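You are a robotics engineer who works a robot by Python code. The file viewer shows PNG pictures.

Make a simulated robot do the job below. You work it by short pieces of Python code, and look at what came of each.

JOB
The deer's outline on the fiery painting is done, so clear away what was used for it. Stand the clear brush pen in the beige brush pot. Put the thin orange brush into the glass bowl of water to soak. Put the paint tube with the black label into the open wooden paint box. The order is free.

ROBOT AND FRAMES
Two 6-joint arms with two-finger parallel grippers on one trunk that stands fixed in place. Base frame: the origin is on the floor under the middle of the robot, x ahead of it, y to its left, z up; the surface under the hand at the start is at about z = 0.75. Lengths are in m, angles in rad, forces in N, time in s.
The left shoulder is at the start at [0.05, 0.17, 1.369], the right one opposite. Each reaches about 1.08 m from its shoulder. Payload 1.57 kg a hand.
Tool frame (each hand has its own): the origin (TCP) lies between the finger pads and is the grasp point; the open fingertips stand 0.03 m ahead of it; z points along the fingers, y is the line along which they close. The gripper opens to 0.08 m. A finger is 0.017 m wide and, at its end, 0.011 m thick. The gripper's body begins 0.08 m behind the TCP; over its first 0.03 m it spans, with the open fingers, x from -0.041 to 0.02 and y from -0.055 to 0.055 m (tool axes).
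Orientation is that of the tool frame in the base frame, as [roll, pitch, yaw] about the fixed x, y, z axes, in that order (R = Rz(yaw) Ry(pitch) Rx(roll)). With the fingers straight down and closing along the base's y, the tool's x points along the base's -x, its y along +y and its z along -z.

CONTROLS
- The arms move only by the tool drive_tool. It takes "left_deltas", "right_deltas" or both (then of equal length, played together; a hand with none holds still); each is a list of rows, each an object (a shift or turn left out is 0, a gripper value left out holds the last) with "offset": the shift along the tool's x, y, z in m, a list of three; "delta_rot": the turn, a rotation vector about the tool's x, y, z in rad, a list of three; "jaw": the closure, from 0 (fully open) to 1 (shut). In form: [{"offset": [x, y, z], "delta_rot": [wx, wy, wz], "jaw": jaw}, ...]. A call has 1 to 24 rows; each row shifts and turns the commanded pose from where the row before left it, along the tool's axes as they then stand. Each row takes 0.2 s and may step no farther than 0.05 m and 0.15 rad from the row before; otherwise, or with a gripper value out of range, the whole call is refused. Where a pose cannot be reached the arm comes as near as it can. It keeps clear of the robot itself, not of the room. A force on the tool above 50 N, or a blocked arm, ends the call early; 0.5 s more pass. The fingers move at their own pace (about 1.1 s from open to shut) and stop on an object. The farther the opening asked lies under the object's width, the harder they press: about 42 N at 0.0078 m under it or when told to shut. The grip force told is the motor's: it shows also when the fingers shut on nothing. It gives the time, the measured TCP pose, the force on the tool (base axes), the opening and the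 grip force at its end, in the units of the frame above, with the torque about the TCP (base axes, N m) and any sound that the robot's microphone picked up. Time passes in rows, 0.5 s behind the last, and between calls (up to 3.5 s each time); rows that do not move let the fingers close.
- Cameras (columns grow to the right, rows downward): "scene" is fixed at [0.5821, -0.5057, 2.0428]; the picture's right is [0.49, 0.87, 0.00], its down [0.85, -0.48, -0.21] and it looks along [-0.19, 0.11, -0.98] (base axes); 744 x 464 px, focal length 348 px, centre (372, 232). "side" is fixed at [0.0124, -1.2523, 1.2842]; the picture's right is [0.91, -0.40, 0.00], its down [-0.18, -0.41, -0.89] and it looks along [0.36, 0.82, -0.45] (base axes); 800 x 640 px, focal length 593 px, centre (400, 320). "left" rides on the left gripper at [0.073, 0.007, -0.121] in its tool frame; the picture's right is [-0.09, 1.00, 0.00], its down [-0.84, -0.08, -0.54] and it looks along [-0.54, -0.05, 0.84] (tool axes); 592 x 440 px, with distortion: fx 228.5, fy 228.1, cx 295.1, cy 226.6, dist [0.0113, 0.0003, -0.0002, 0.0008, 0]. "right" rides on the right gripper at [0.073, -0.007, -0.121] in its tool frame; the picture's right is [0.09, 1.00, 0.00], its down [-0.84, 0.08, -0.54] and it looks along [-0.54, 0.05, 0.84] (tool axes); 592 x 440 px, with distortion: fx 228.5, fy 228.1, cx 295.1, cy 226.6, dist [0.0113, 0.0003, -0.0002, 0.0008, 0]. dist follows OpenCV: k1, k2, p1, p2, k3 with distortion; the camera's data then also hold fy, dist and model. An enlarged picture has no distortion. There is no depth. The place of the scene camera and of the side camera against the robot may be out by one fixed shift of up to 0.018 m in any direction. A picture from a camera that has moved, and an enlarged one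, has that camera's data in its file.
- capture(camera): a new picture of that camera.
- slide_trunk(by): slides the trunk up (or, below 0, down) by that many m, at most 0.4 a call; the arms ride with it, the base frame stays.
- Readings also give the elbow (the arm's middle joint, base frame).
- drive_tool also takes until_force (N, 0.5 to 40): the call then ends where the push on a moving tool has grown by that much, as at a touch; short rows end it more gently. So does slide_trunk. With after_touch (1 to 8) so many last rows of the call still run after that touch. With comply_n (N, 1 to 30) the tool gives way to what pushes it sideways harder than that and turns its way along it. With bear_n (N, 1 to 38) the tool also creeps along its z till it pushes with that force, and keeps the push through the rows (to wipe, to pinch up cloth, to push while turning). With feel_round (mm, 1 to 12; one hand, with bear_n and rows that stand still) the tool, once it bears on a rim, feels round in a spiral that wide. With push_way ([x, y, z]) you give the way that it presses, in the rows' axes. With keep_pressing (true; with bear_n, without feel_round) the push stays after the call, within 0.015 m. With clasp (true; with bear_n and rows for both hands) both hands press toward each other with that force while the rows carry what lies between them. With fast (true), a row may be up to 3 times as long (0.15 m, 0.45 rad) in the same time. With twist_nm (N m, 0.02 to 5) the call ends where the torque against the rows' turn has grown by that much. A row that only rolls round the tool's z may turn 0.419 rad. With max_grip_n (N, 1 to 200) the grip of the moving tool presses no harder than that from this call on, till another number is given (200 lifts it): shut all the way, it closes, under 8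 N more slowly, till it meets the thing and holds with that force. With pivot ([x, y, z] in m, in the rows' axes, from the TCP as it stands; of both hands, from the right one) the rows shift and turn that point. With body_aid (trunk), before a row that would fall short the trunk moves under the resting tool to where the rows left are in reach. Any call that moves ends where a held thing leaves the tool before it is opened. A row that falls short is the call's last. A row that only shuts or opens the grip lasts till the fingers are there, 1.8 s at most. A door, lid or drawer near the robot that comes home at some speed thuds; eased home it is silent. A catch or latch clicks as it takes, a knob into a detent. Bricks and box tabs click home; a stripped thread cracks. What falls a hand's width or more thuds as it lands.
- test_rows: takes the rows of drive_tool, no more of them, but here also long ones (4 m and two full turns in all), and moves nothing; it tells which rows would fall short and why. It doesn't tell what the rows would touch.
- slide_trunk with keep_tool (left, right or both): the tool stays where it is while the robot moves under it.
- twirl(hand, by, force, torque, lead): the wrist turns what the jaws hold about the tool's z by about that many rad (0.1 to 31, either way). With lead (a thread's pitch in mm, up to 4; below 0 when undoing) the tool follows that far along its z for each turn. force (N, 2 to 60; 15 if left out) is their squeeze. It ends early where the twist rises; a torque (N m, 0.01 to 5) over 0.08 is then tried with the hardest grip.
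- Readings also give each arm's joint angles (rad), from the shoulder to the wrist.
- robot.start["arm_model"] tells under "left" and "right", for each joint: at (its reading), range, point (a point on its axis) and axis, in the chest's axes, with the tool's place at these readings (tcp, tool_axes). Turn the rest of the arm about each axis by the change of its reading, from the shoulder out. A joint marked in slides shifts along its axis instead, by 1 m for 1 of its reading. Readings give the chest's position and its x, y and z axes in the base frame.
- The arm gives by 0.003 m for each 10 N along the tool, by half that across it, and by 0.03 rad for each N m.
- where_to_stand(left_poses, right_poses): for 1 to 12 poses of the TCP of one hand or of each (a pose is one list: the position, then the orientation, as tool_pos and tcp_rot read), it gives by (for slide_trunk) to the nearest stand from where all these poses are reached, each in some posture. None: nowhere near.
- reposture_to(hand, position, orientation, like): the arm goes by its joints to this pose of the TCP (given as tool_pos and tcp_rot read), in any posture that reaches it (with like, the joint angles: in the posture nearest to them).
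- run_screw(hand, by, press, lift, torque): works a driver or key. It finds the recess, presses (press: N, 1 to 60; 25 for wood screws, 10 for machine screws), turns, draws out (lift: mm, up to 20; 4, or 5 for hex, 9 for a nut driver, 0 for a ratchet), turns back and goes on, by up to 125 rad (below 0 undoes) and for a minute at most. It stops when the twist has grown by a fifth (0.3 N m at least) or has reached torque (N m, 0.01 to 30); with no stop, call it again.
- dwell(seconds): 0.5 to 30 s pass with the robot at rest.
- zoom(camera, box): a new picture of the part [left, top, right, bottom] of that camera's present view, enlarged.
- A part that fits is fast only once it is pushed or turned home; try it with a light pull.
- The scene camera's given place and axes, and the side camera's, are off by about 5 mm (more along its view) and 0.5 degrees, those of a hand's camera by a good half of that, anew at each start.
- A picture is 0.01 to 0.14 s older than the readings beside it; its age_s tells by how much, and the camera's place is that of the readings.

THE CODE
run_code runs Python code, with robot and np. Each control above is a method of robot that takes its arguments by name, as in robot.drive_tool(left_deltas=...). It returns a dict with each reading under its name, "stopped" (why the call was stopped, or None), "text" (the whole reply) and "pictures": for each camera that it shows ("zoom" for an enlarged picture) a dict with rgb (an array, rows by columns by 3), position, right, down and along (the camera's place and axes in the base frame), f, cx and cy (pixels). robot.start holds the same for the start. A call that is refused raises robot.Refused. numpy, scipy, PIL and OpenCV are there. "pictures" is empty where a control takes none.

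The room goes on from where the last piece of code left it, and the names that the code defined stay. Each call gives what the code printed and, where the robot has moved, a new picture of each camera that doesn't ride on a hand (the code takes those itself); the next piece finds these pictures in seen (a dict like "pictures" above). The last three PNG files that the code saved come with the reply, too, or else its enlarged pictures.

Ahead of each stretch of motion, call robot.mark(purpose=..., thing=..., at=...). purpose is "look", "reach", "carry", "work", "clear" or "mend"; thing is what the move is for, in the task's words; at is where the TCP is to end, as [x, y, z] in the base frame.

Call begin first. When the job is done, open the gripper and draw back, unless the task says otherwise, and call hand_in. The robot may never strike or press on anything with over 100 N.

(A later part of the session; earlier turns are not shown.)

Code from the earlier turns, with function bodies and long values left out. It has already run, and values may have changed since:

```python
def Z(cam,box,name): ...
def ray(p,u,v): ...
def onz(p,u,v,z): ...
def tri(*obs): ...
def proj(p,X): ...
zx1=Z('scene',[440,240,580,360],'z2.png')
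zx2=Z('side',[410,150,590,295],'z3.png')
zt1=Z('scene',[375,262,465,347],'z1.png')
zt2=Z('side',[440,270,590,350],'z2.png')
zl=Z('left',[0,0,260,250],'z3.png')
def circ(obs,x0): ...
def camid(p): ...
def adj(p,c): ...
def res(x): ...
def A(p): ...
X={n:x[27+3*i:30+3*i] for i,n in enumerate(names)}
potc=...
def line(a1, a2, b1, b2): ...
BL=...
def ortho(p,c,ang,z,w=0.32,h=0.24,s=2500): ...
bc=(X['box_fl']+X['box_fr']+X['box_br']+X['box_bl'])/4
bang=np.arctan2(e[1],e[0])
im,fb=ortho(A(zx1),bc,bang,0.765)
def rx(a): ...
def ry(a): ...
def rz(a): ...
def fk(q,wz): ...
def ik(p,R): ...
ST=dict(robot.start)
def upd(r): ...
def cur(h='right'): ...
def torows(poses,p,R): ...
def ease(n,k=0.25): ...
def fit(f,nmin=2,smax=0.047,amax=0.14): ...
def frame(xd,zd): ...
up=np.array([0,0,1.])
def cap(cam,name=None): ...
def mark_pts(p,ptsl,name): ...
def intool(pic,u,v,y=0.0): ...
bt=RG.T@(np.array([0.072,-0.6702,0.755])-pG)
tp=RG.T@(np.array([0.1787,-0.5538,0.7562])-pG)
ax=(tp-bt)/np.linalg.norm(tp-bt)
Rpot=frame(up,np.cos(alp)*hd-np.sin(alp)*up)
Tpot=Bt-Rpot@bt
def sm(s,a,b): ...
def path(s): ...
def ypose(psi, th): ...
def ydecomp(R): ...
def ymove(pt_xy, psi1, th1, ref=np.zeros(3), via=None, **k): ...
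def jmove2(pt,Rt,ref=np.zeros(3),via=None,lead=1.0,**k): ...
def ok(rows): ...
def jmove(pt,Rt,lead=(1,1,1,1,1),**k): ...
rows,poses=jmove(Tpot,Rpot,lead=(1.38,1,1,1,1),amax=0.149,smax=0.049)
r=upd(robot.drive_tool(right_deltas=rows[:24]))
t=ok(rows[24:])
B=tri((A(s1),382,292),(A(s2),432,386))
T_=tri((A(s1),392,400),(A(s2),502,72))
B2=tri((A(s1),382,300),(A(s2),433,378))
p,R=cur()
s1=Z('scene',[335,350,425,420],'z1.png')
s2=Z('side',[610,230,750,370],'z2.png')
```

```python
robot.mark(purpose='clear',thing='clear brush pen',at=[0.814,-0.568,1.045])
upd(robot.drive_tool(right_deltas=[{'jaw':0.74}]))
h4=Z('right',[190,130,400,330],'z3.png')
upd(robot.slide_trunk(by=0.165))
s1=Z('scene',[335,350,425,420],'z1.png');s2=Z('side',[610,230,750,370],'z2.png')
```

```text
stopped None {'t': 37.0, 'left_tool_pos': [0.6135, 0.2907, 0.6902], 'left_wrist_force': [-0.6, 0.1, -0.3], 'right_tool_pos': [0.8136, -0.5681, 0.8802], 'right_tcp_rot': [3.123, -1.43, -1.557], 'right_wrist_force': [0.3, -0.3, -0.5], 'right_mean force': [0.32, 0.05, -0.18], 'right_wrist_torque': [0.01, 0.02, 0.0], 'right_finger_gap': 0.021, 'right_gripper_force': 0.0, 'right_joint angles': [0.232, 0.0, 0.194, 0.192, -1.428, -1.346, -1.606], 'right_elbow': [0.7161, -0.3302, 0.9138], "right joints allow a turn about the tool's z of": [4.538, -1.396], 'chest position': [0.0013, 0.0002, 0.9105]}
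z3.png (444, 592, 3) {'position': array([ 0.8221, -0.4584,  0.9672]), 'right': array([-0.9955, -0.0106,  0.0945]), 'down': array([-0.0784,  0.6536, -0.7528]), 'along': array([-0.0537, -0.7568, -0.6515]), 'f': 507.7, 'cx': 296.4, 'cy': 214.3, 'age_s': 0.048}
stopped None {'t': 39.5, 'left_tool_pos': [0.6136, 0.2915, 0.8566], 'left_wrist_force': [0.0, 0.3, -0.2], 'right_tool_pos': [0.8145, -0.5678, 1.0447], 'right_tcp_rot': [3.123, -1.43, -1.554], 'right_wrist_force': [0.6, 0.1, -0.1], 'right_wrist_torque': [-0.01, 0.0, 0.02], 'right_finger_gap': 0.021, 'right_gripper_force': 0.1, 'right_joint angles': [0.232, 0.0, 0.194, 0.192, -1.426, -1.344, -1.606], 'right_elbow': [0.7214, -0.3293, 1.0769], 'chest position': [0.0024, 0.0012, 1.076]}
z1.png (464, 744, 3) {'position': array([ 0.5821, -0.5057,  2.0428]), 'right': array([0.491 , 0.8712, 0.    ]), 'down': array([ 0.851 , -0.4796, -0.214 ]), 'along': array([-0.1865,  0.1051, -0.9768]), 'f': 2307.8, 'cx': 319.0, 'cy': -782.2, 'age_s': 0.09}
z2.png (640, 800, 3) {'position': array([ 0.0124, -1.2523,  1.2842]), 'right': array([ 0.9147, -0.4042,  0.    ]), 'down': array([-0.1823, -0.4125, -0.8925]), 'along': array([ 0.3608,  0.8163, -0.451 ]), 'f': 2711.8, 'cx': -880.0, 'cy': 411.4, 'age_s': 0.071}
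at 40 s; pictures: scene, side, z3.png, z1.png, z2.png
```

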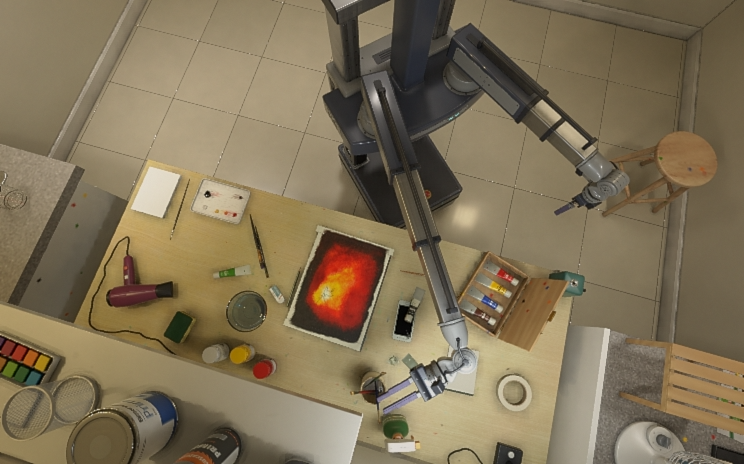

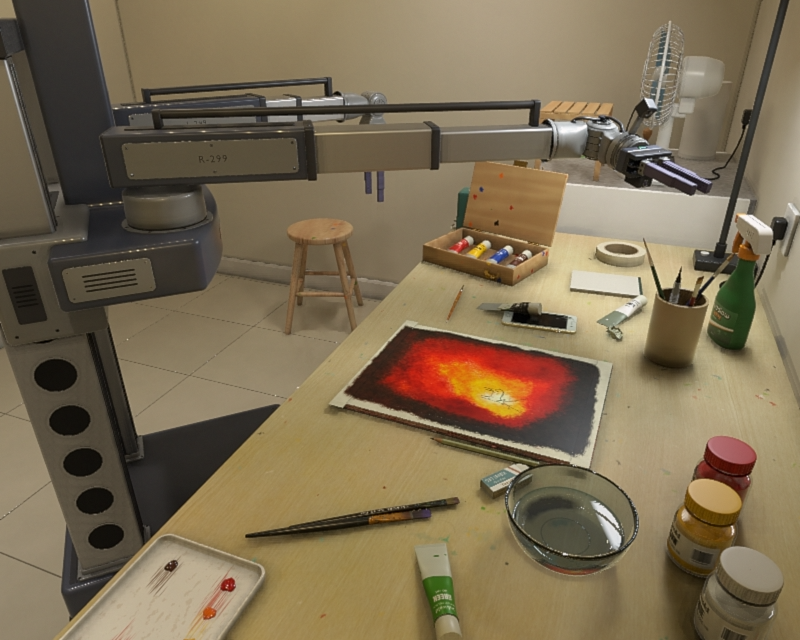

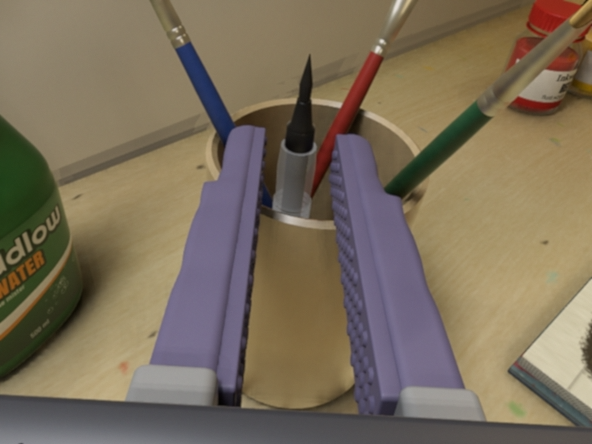

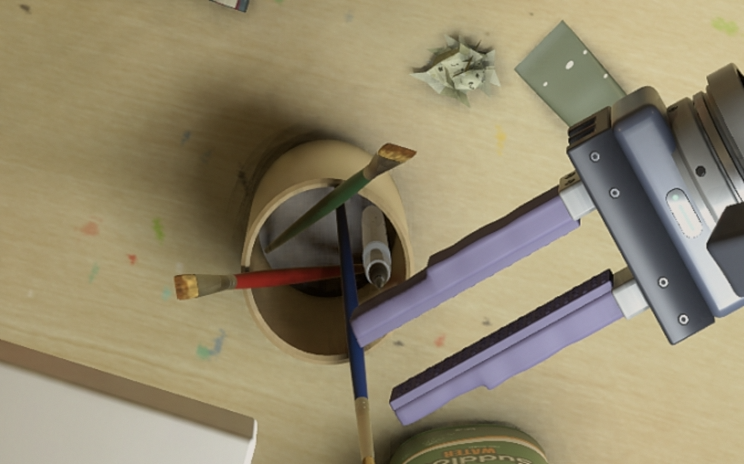

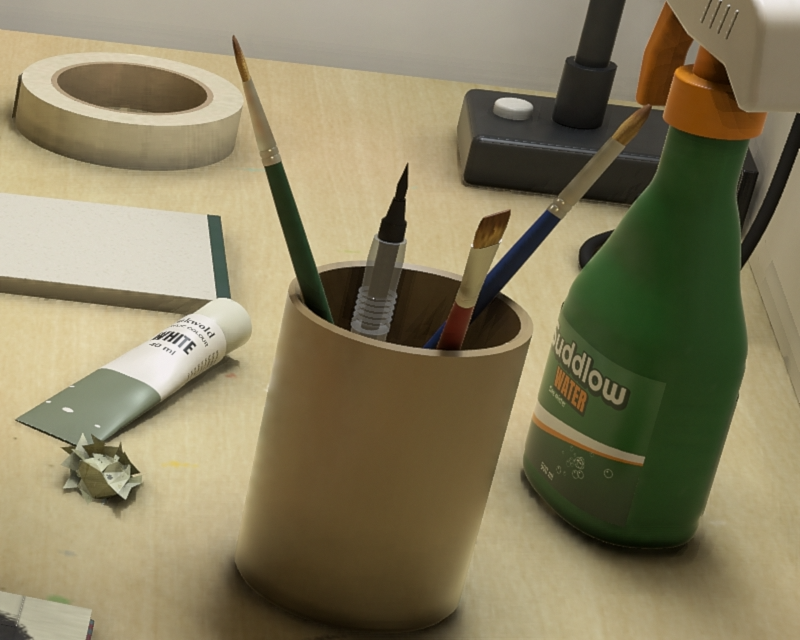

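```python
fe=(X['tube_c1']+X['tube_c2'])/2;ce=tri((A(zt1),305,321),(A(zt2),534,313))[0];ta=(ce-fe);TL_=np.linalg.norm(ta);ta/=TL_;print(fe,ce,TL_,ta)
for uv in((299,283),(335,297)): print(onz(A(zt1),*uv,0.772))
Gt=ce-0.036*ta;Rt=frame([ta[0],ta[1],0],-up);Tt=np.array([Gt[0],Gt[1],0.7612+0.03]);print(Gt,Tt,ik(Tt,Rt))
rows,poses=jmove(Tt,Rt,lead=(1,1,1,1,1));print(len(rows))
hand=[np.array(v) for v in[(0,.035,.03),(0,-.035,.03),(0,.035,-.03),(0,-.035,-.03),(-.041,.055,-.08),(-.041,-.055,-.08),(.02,.055,-.08),(.02,-.055,-.08),(.09,0,-.12),(.07,0,-.105)]]
for P_,R_ in poses: print(P_,round(min(np.linalg.norm(P_+R_@h-BL[k](z)) for h in hand for k in BL for z in np.linspace(.865,.955,10)),3))
print(ok(rows))
```

```text
[ 0.6096 -0.3059  0.7505] [ 0.6821 -0.4083  0.7752] 0.12788284240443978 [ 0.5668 -0.8009  0.1932]
[ 0.6596 -0.3991  0.772 ]
[ 0.6785 -0.3833  0.772 ]
[ 0.6617 -0.3795  0.7682] [ 0.6617 -0.3795  0.7912] (array([ 0.3299,  0.6466,  0.    , -1.5708, -2.5166]), np.float64(1.0112))
15
[ 0.8096 -0.5677  1.0377] 0.091
[ 0.8002 -0.5667  1.0242] 0.077
[ 0.7867 -0.5636  1.0045] 0.059
[ 0.7709 -0.5571  0.981 ] 0.045
[ 0.756  -0.5476  0.9588] 0.025
[ 0.742  -0.5355  0.938 ] 0.017
[ 0.7288 -0.5208  0.919 ] 0.044
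[ 0.7165 -0.5038  0.9021] 0.075
[ 0.7051 -0.4848  0.8875] 0.088
[ 0.6945 -0.4642  0.8754] 0.089
[ 0.6847 -0.4421  0.8661] 0.09
[ 0.6755 -0.419   0.8597] 0.095
[ 0.6685 -0.3996  0.8566] 0.102
[ 0.664  -0.3863  0.8557] 0.108
[ 0.6617 -0.3795  0.8556] 0.112
every row is in reach
at 40 s; pictures: scene, side
```

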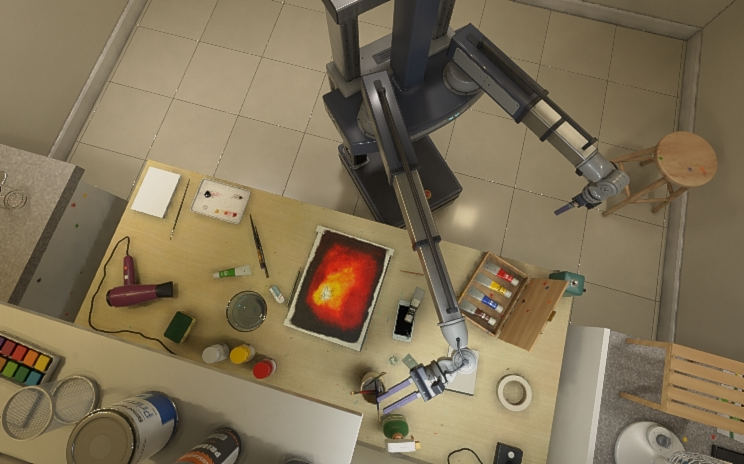

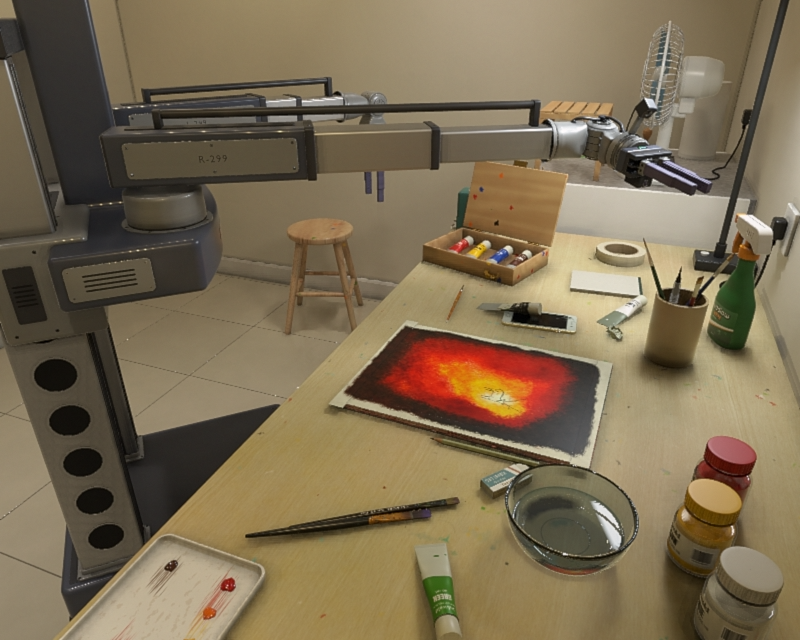

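```python
rows,poses=jmove(Tt,Rt,lead=(1,2,0.15,1,0.6));print(len(rows))
cl=[min(np.linalg.norm(P_+R_@h-BL[k](z)) for h in hand for k in BL for z in np.linspace(.865,.955,10)) for P_,R_ in poses];print(np.round(cl,3))
for r in rows[len(rows)//2:]: r['jaw']=0.38
t=ok(rows);print(t)
if min(cl)>0.055 and t=='every row is in reach':
    robot.mark(purpose='reach',thing='paint tube with the black label',at=Tt.tolist())
    upd(robot.drive_tool(right_deltas=rows))
    h5=Z('right',[170,70,430,310],'z1.png')
    p,R=cur();print(proj(h5,ce),proj(h5,fe),proj(h5,Gt))
```

```text
22
[0.092 0.094 0.093 0.092 0.085 0.071 0.06  0.051 0.047 0.05  0.058 0.07
 0.085 0.098 0.11  0.113 0.108 0.105 0.105 0.108 0.11  0.112]
every row is in reach
at 40 s; pictures: scene, side
```

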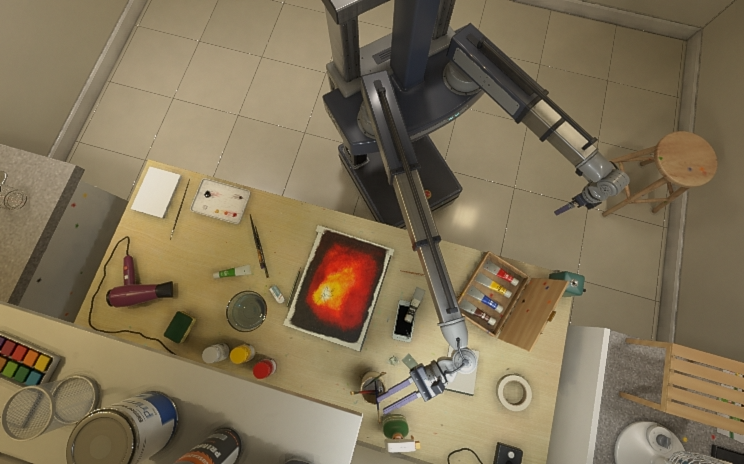

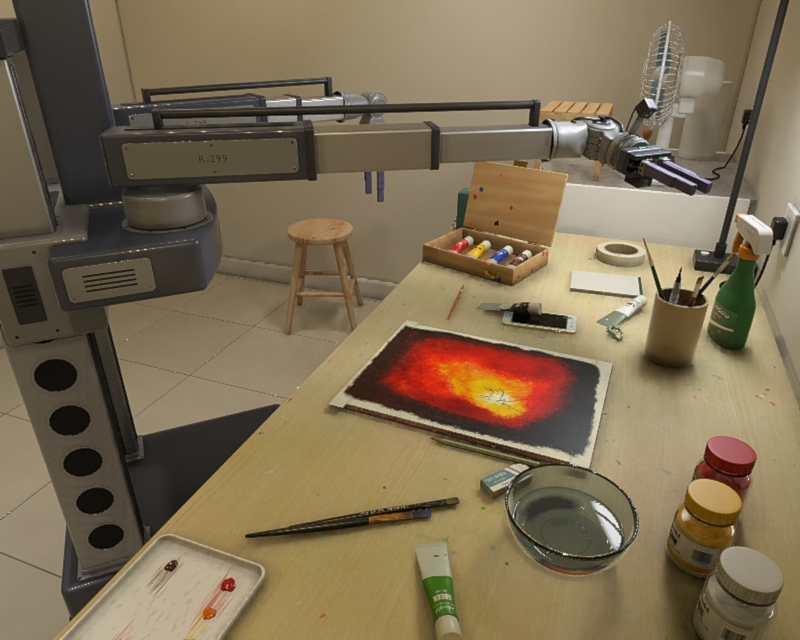

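```python
robot.mark(purpose='reach',thing='paint tube with the black label',at=Tt.tolist())
upd(robot.drive_tool(right_deltas=rows))
h5=Z('right',[170,70,430,310],'z1.png')
p,R=cur();print(proj(h5,ce),proj(h5,fe),proj(h5,Gt))
```

```text
stopped None {'t': 44.4, 'left_tool_pos': [0.6131, 0.2919, 0.8568], 'left_wrist_force': [0.8, 0.1, 0.9], 'right_tool_pos': [0.6607, -0.381, 0.8551], 'right_tcp_rot': [-3.139, 0.0, -0.951], 'right_wrist_force': [-0.5, 0.5, 0.5], 'right_wrist_torque': [0.0, 0.0, 0.0], 'right_finger_gap': 0.0493, 'right_gripper_force': 0.0, 'right_joint angles': [0.332, 0.0, 0.124, 0.122, 0.002, -1.567, -2.522], 'right_elbow': [0.5641, -0.3457, 1.0767], "right joints allow a turn about the tool's z of": [5.411, -0.349], 'chest position': [0.0022, 0.0012, 1.0761]}
z1.png (444, 592, 3) {'position': array([ 0.7102, -0.4355,  0.976 ]), 'right': array([-0.7585, -0.6517, -0.0025]), 'down': array([-0.55 ,  0.638,  0.539]), 'along': array([-0.3497,  0.4102, -0.8423]), 'f': 423.8, 'cx': 287.3, 'cy': 289.2, 'age_s': 0.022}
[296.3916 121.0474] [275.6826 314.2708] [288.8436 191.4729]
at 44 s; pictures: scene, side, z1.png
```

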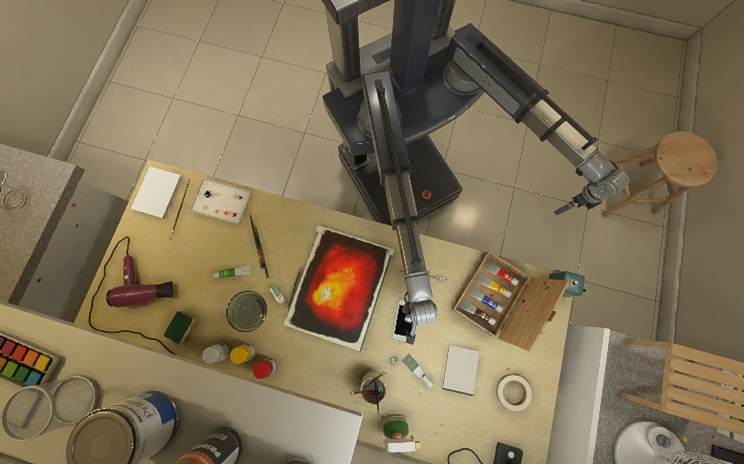

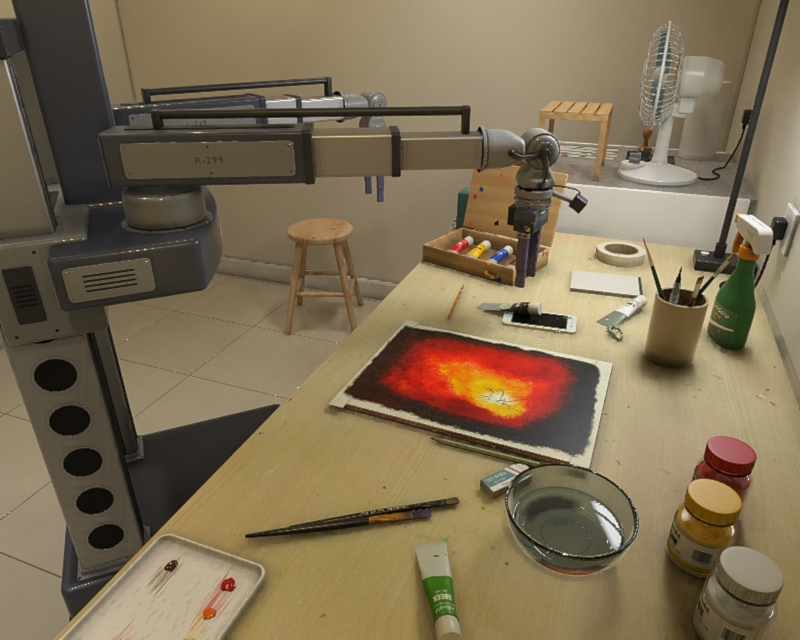

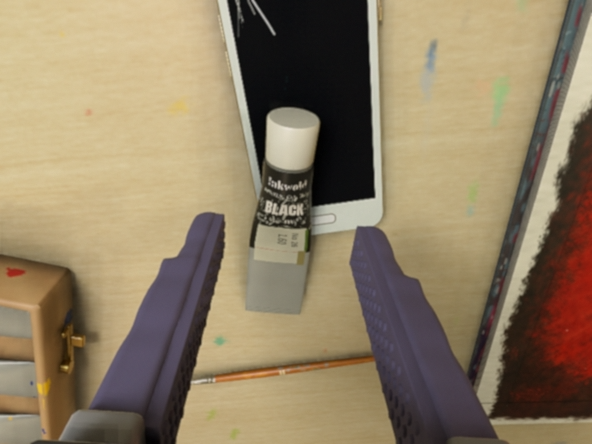

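```python
p,R=cur()
for n,uv,z in (('cap',(293,118),0.7752),('shoulder',(288,165),0.771),('flat',(273,312),0.751)):
    Q=onz(h5,*uv,z);print(n,Q,R.T@(Q-p))
print('cap tri',tri((h5,293,118),(A(zt2),534,313)))
print('home',tri((h5,321,219),(A(zt2),365,347)), 'screen corner',tri((h5,375,198),(A(zt2),377,386),(A(zt1),259,233)))
print('flat corners',onz(h5,246,310,.751),onz(h5,300,314,.751),'width',np.linalg.norm(onz(h5,264,163,.771)-onz(h5,313,167,.771)))
```

```text
cap [ 0.6841 -0.4083  0.7752] [ 0.0358 -0.003   0.0799]
shoulder [ 0.6713 -0.39    0.771 ] [ 0.0135 -0.0032  0.0841]
flat [ 0.6123 -0.3064  0.751 ] [-0.0888 -0.0037  0.1041]
cap tri (array([ 0.6837, -0.4079,  0.7745]), [0.0005, 0.0005])
home (array([ 0.6343, -0.3753,  0.7556]), [0.0006, 0.0006]) screen corner (array([ 0.6205, -0.404 ,  0.7559]), [0.0006, 0.0003, 0.0006])
flat corners [ 0.6267 -0.2962  0.751 ] [ 0.5979 -0.3167  0.751 ] width 0.02377682573457868
at 44 s; pictures: none, as the robot has not moved
```

```python
upd(robot.slide_trunk(by=float(0.7908-cur()[0][2]),until_force=3))
h6=Z('right',[200,100,400,280],'z1.png')
p,R=cur()
print(proj(h6,np.array([0.6713,-0.39,0.771])),proj(h6,p+R@[0.0135,0.0016,p[2]-0.771]))
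```

```text
stopped None {'t': 48.9, 'left_tool_pos': [0.6134, 0.2918, 0.7924], 'left_wrist_force': [-0.3, 0.5, -0.8], 'right_tool_pos': [0.6617, -0.3795, 0.7915], 'right_tcp_rot': [-3.139, 0.0, -0.953], 'right_wrist_force': [-0.4, -1.0, -0.2], 'right_wrist_torque': [0.03, -0.02, -0.03], 'right_finger_gap': 0.0493, 'right_gripper_force': 0.0, 'right_joint angles': [0.33, 0.0, 0.124, 0.122, 0.002, -1.567, -2.519], 'right_elbow': [0.5654, -0.3471, 1.0108], 'chest position': [0.0001, 0.0002, 1.013]}
z1.png (444, 592, 3) {'position': array([ 0.7105, -0.4356,  0.9131]), 'right': array([-0.7582, -0.652 , -0.0021]), 'down': array([-0.5498,  0.6377,  0.5395]), 'along': array([-0.3504,  0.4102, -0.842 ]), 'f': 564.2, 'cx': 284.2, 'cy': 311.9, 'age_s': 0.026}
[285.2708 215.3311] [297.1702 218.5159]
at 49 s; pictures: scene, side, z1.png
```

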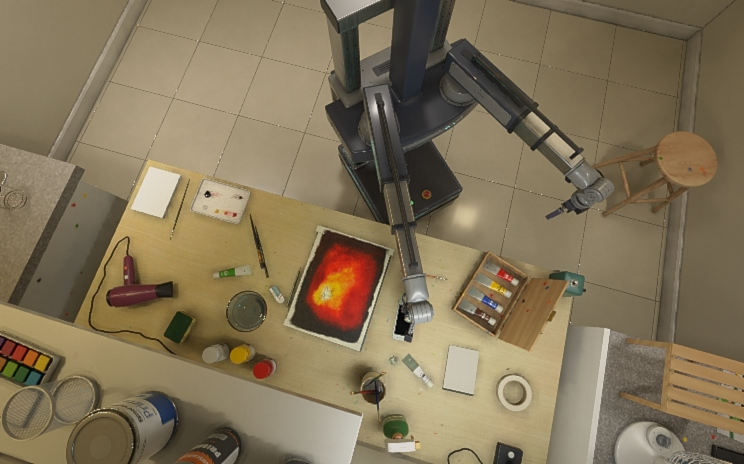

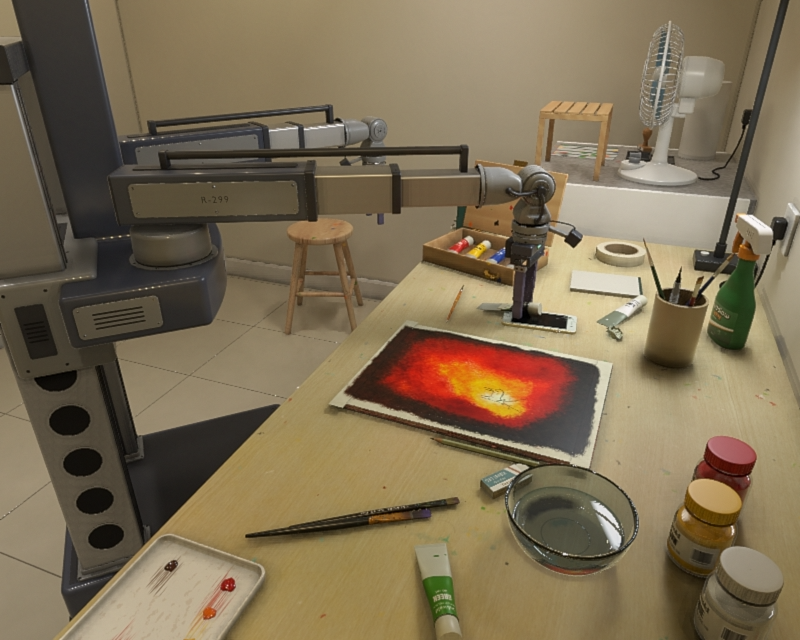

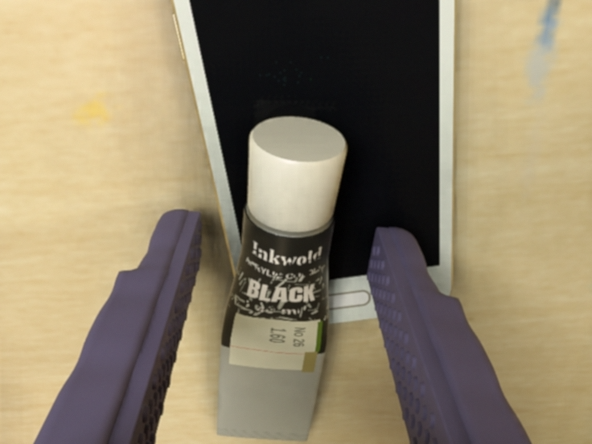

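```python
upd(robot.drive_tool(right_deltas=[{'offset':[0,-0.002,0],'jaw':0.5},{'jaw':1.0}],max_grip_n=14))
pT,RT=cur()
if 0.018<ST['right_finger_gap']<0.032:
    robot.mark(purpose='carry',thing='paint tube with the black label',at=[0.715,-0.115,0.798])
    upd(robot.slide_trunk(by=0.068))
h7=Z('right',[200,100,400,280],'z1.png')
s3=Z('side',[450,230,590,345],'z2.png')
```

```text
stopped None {'t': 51.0, 'left_tool_pos': [0.6134, 0.2918, 0.7925], 'left_wrist_force': [-0.5, -0.6, 0.0], 'right_tool_pos': [0.6635, -0.3775, 0.7913], 'right_tcp_rot': [-3.14, 0.001, -0.953], 'right_wrist_force': [0.6, 0.0, -0.7], 'right_wrist_torque': [-0.03, -0.01, 0.02], 'right_finger_gap': 0.0288, 'right_gripper_force': 11.7, 'right_joint angles': [0.328, 0.0, 0.126, 0.122, 0.0, -1.571, -2.517], 'right_elbow': [0.5665, -0.3453, 1.0158], "right joints allow a turn about the tool's z of": [5.411, -0.349], 'chest position': [0.0001, 0.0002, 1.013]}
stopped None {'t': 52.4, 'left_tool_pos': [0.613, 0.2911, 0.8593], 'left_wrist_force': [-1.0, -0.4, -0.2], 'right_tool_pos': [0.6631, -0.378, 0.8602], 'right_tcp_rot': [-3.14, 0.001, -0.953], 'right_wrist_force': [0.5, -0.3, -0.5], 'right_wrist_torque': [0.02, 0.01, 0.02], 'right_finger_gap': 0.0282, 'right_gripper_force': 11.8, 'right_joint angles': [0.328, 0.0, 0.126, 0.122, 0.0, -1.571, -2.517], 'right_elbow': [0.5671, -0.3438, 1.0823], 'chest position': [0.0007, -0.0001, 1.0809]}
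z1.png (444, 592, 3) {'position': array([ 0.7115, -0.4346,  0.9796]), 'right': array([-0.7577, -0.6526,  0.0011]), 'down': array([-0.5482,  0.6373,  0.5417]), 'along': array([-0.3542,  0.4099, -0.8405]), 'f': 564.2, 'cx': 284.2, 'cy': 311.9, 'age_s': 0.037}
z2.png (640, 800, 3) {'position': array([ 0.0124, -1.2523,  1.2842]), 'right': array([ 0.9147, -0.4042,  0.    ]), 'down': array([-0.1823, -0.4125, -0.8925]), 'along': array([ 0.3608,  0.8163, -0.451 ]), 'f': 3301.4, 'cx': -267.8, 'cy': 500.9, 'age_s': 0.069}
at 52 s; pictures: scene, side, z1.png, z2.png
```

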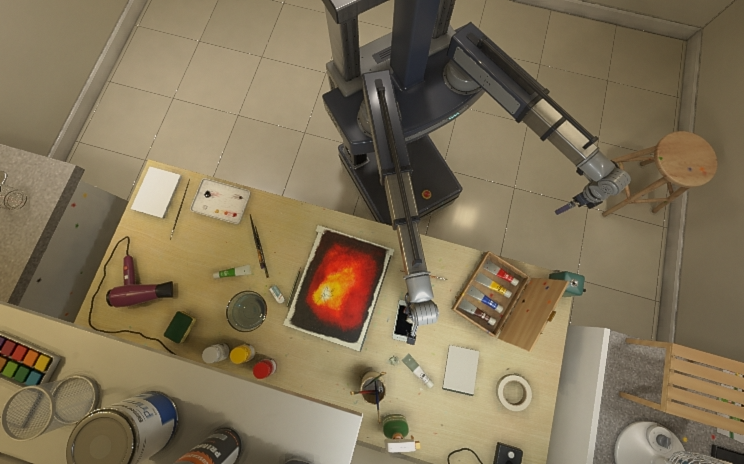

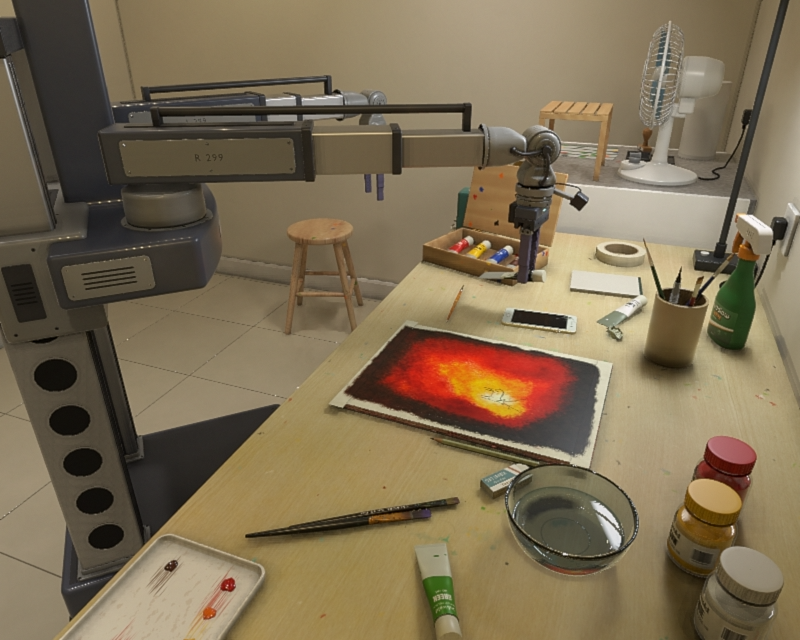

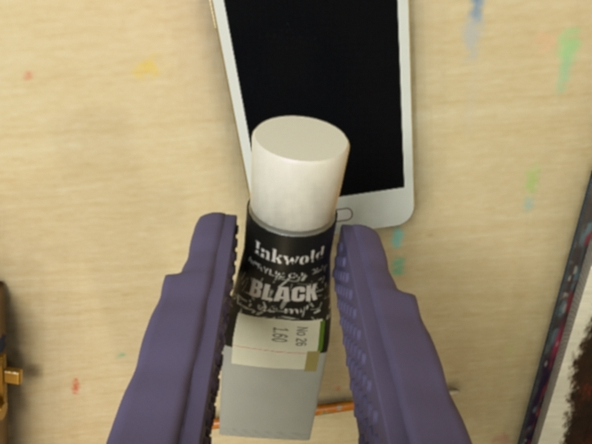

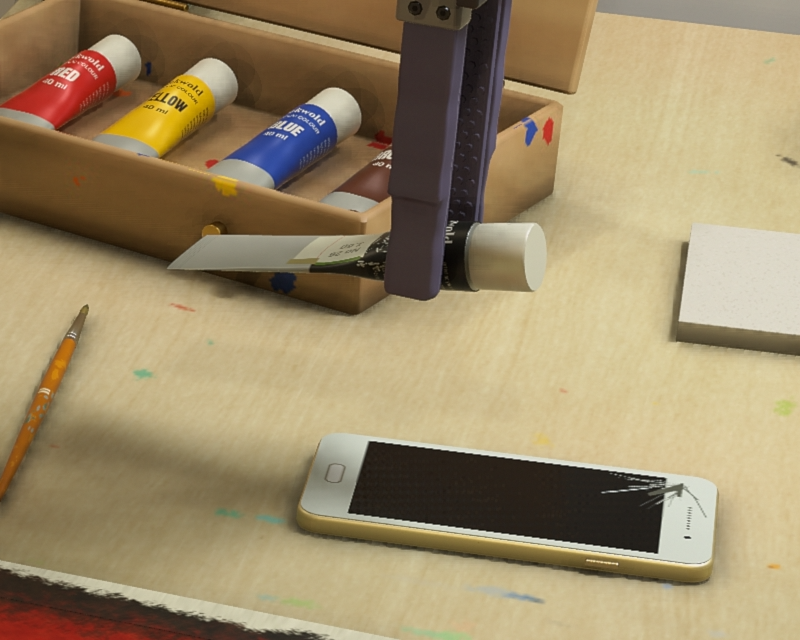

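```python
ub=np.array([np.cos(bang),np.sin(bang),0]);vb=np.array([np.sin(bang),-np.cos(bang),0])  # vb points to the box's front
def bx(Q): return np.array([(Q-bc)@ub,(Q-bc)@vb,Q[2]])
print('red spot on floor',tri((A(zx1),301,214),(A(zl),297,196)),tri((A(zx1),339,293),(A(zx2),473,464)))
for n,a,b,z in (('Yflat',(378,469),None,.756),('Bflat',(431,470),None,.756),('YcapR',(346,165),None,.767),('BcapL',(443,165),None,.767),('Ymid',(366,332),None,.762),('Bmid',(438,332),None,.762),('Ycapend',(316,139),None,.767)):
    Q=fb(*a);Q=onz(A(zx1),*proj(A(zx1),Q),z);print(n,bx(Q))
for n in('box_fl','box_fr','box_br','box_bl','lid_tl','lid_tr'):print(n,bx(X[n]))
p,R=cur()
capT=R.T@(tri((h7,301,138),(A(s3),534,257))[0]-p);f1=tri((h7,309,438),(A(s3),168,268));f2=tri((h7,217,433),(A(s3),206,235));print(capT,f1,f2)
flT=R.T@((f1[0]+f2[0])/2-p);print(flT)
```

```text
red spot on floor (array([ 0.7537, -0.0968,  0.7574]), [0.0002, 0.0002]) (array([ 0.8311, -0.106 ,  0.7579]), [0.0001, 0.0001])
Yflat [-0.011   0.0658  0.756 ]
Bflat [0.0104 0.0662 0.756 ]
YcapR [-0.0212 -0.0534  0.767 ]
BcapL [ 0.0175 -0.0534  0.767 ]
Ymid [-0.0144  0.0121  0.762 ]
Bmid [0.0145 0.0121 0.762 ]
Ycapend [-0.0332 -0.0638  0.767 ]
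box_fl [-0.1218  0.0846  0.791 ]
box_fr [0.1251 0.0844 0.7894]
box_br [ 0.1229 -0.0844  0.7895]
box_bl [-0.1262 -0.0846  0.7882]
lid_tl [-0.1243 -0.1349  0.9566]
lid_tr [ 0.1248 -0.134   0.9564]
[0.0364 0.0011 0.0171] (array([ 0.5964, -0.3163,  0.8179]), [0.0006, 0.0006]) (array([ 0.6255, -0.2939,  0.8172]), [0.0006, 0.0006])
[-0.0896  0.0004  0.0427]
at 52 s; pictures: none, as the robot has not moved
```

```python
b3=np.radians(3);xd=vb+0.012*ub;xd/=np.linalg.norm(xd)
Rb=frame(xd,-np.cos(b3)*up-np.sin(b3)*xd);Tb=bc+ub*(-0.0006)+vb*0.031;Tb[2]=0.797;print(Tb,ik(Tb,Rb),bx(Tb+Rb@capT),bx(Tb+Rb@flT))
rows,poses=jmove(Tb,Rb);t=ok(rows);print(len(rows),t,min((P_+R_@flT)[2] for P_,R_ in poses))
if t=='every row is in reach':
    upd(robot.drive_tool(right_deltas=rows))
p,R=cur();print(bx(p+R@capT),bx(p+R@flT))
h8=Z('right',[150,90,450,330],'z1.png');s4=Z('side',[420,200,560,300],'z2.png');s5=Z('scene',[440,240,580,360],'z3.png')
```

```text
[ 0.7154 -0.1137  0.797 ] (array([-0.0777,  0.6572,  0.0205, -1.5226, -0.4021]), np.float64(1.0166984976460063)) [-0.0013  0.0664  0.778 ] [-0.0021 -0.0607  0.759 ]
15 every row is in reach 0.8174232363716636
stopped None {'t': 56.0, 'left_tool_pos': [0.6134, 0.2902, 0.8599], 'left_wrist_force': [0.3, -0.8, 0.0], 'right_tool_pos': [0.7167, -0.1139, 0.8593], 'right_tcp_rot': [3.139, 0.052, -2.665], 'right_wrist_force': [-0.2, -0.8, 0.0], 'right_wrist_torque': [-0.02, 0.0, 0.0], 'right_finger_gap': 0.0282, 'right_gripper_force': 12.0, 'right_joint angles': [-0.075, 0.0, 0.131, 0.127, 0.024, -1.524, -0.401], 'right_elbow': [0.6087, -0.1266, 1.0824], "right joints allow a turn about the tool's z of": [3.316, -2.618], 'chest position': [0.0006, 0.0003, 1.081]}
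[-0.0006  0.0653  0.8403] [-0.0011 -0.0618  0.8213]
z1.png (444, 592, 3) {'position': array([ 0.6496, -0.1571,  0.9757]), 'right': array([-0.539 ,  0.8423, -0.0005]), 'down': array([0.6827, 0.4373, 0.5854]), 'along': array([ 0.4933,  0.3151, -0.8108]), 'f': 423.6, 'cx': 287.4, 'cy': 252.4, 'age_s': 0.041}
z2.png (640, 800, 3) {'position': array([ 0.0124, -1.2523,  1.2842]), 'right': array([ 0.9147, -0.4042,  0.    ]), 'down': array([-0.1823, -0.4125, -0.8925]), 'along': array([ 0.3608,  0.8163, -0.451 ]), 'f': 3389.8, 'cx': -114.3, 'cy': 720.0, 'age_s': 0.073}
z3.png (464, 744, 3) {'position': array([ 0.5821, -0.5057,  2.0428]), 'right': array([0.491 , 0.8712, 0.    ]), 'down': array([ 0.851 , -0.4796, -0.214 ]), 'along': array([-0.1865,  0.1051, -0.9768]), 'f': 1346.2, 'cx': -161.6, 'cy': -30.9, 'age_s': 0.092}
at 56 s; pictures: scene, side, z1.png, z2.png, z3.png
```

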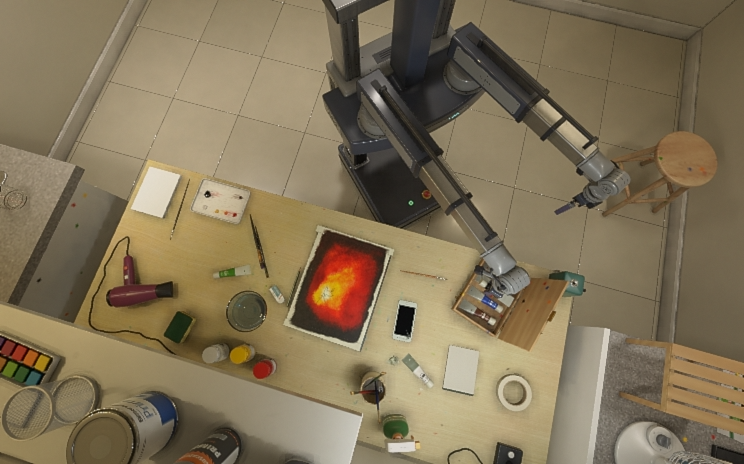

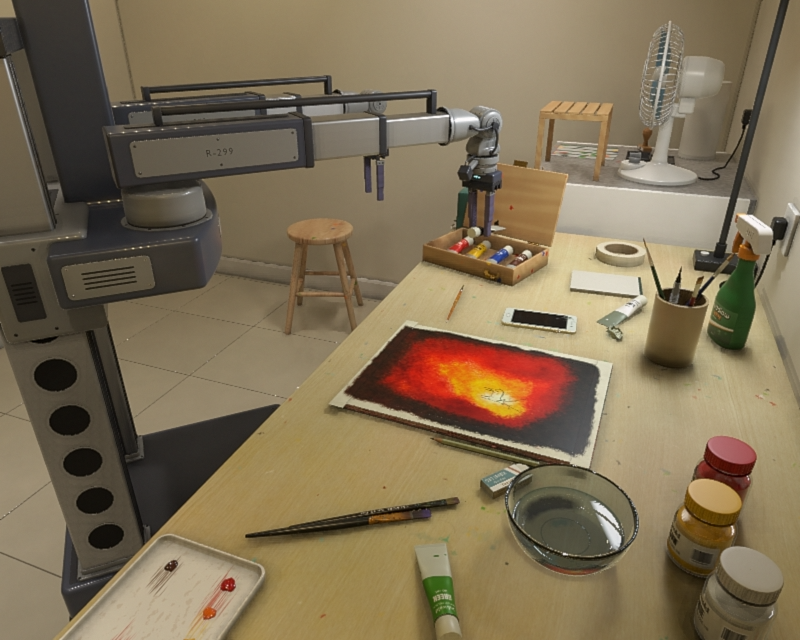

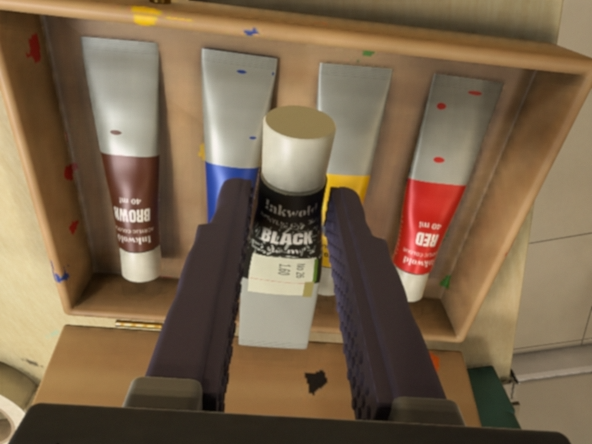

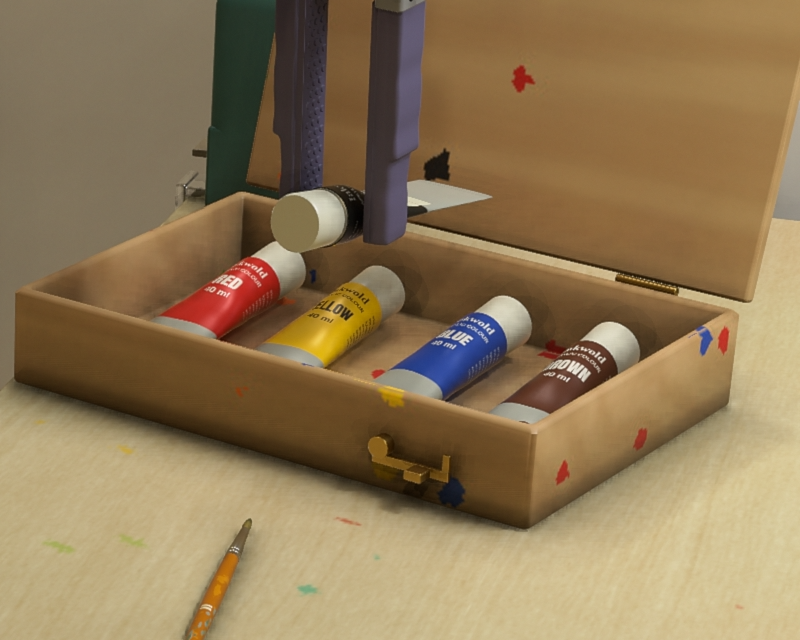

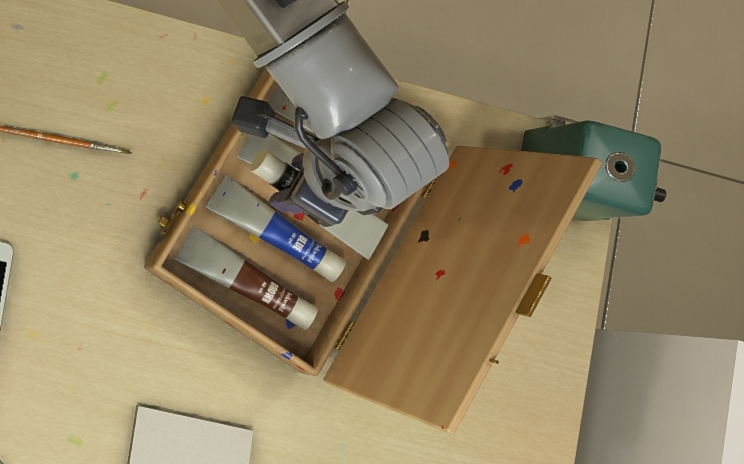

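```python
print('flat corner B side',bx(tri((A(s5),366,259),(A(s4),491,198))[0]),'other',bx(onz(A(s5),388,225,0.8213)))
print('cap',bx(tri((h8,300,123),(A(s4),295,222))[0]))
for n,uv,z in (('Bflat',(279,58),.758),('Yflat',(320,63),.758),('tubeflatB',(239,344),.8213),('tubeflatY',(307,349),.8213),('front inner rim',(300,28),.79)): print(n,bx(onz(h8,*uv,z)))
```

```text
flat corner B side [ 0.0183 -0.0602  0.8241] other [-0.0188 -0.0629  0.8213]
cap [0.0002 0.0642 0.8421]
Bflat [0.0083 0.0661 0.758 ]
Yflat [-0.0115  0.0659  0.758 ]
tubeflatB [ 0.0168 -0.0641  0.8213]
tubeflatY [-0.0197 -0.0643  0.8213]
front inner rim [0.0011 0.0841 0.79  ]
at 56 s; pictures: none, as the robot has not moved
```

```python
p,R=cur()
upd(robot.drive_tool(right_deltas=torows([(p-0.0015*ub+0.001*vb,R)],p,R)))
upd(robot.slide_trunk(by=float(0.7965-cur()[0][2]),until_force=2.5))
p,R=cur();print(bx(p+R@capT),bx(p+R@flT))
h8=Z('right',[170,110,430,330],'z1.png');s4=Z('side',[420,200,560,300],'z2.png');s5=Z('scene',[445,250,545,340],'z3.png')
```

```text
stopped None {'t': 56.6, 'left_tool_pos': [0.6135, 0.2902, 0.8598], 'left_wrist_force': [0.0, 0.3, 0.3], 'right_tool_pos': [0.7149, -0.1145, 0.8607], 'right_tcp_rot': [3.139, 0.054, -2.664], 'right_wrist_force': [-0.1, 0.6, 0.2], 'right_wrist_torque': [0.02, -0.02, -0.02], 'right_finger_gap': 0.0282, 'right_gripper_force': 12.3, 'right_joint angles': [-0.075, 0.0, 0.129, 0.127, 0.024, -1.522, -0.403], 'right_elbow': [0.6059, -0.1277, 1.0779], "right joints allow a turn about the tool's z of": [3.316, -2.618], 'chest position': [0.0007, 0.0003, 1.081]}
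stopped the force on the tool changed by as much as was asked; the commanded pose is now the measured one {'t': 61.1, 'left_tool_pos': [0.6134, 0.2916, 0.7976], 'left_wrist_force': [0.2, 0.2, 0.0], 'right_tool_pos': [0.7146, -0.1134, 0.7987], 'right_tcp_rot': [3.141, 0.056, -2.664], 'right_wrist_force': [0.6, -0.1, 4.7], 'right_wrist_torque': [-0.05, -0.09, -0.01], 'right_finger_gap': 0.0282, 'right_gripper_force': 12.1, 'right_joint angles': [-0.077, 0.0, 0.129, 0.127, 0.023, -1.52, -0.401], 'right_elbow': [0.6034, -0.1267, 1.0192], 'chest position': [-0.0002, 0.0007, 1.0183]}
[-0.002   0.0669  0.7796] [-0.0025 -0.0603  0.7611]
z1.png (444, 592, 3) {'position': array([ 0.6471, -0.1565,  0.9128]), 'right': array([-0.5398,  0.8418, -0.0038]), 'down': array([0.6793, 0.4383, 0.5886]), 'along': array([ 0.4972,  0.3151, -0.8084]), 'f': 461.6, 'cx': 286.4, 'cy': 235.2, 'age_s': 0.043}
z2.png (640, 800, 3) {'position': array([ 0.0124, -1.2523,  1.2842]), 'right': array([ 0.9147, -0.4042,  0.    ]), 'down': array([-0.1823, -0.4125, -0.8925]), 'along': array([ 0.3608,  0.8163, -0.451 ]), 'f': 3389.8, 'cx': -114.3, 'cy': 720.0, 'age_s': 0.109}
z3.png (464, 744, 3) {'position': array([ 0.5821, -0.5057,  2.0428]), 'right': array([0.491 , 0.8712, 0.    ]), 'down': array([ 0.851 , -0.4796, -0.214 ]), 'along': array([-0.1865,  0.1051, -0.9768]), 'f': 1794.9, 'cx': -262.1, 'cy': -92.8, 'age_s': 0.06}
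at 61 s; pictures: scene, side, z1.png, z2.png, z3.png
```

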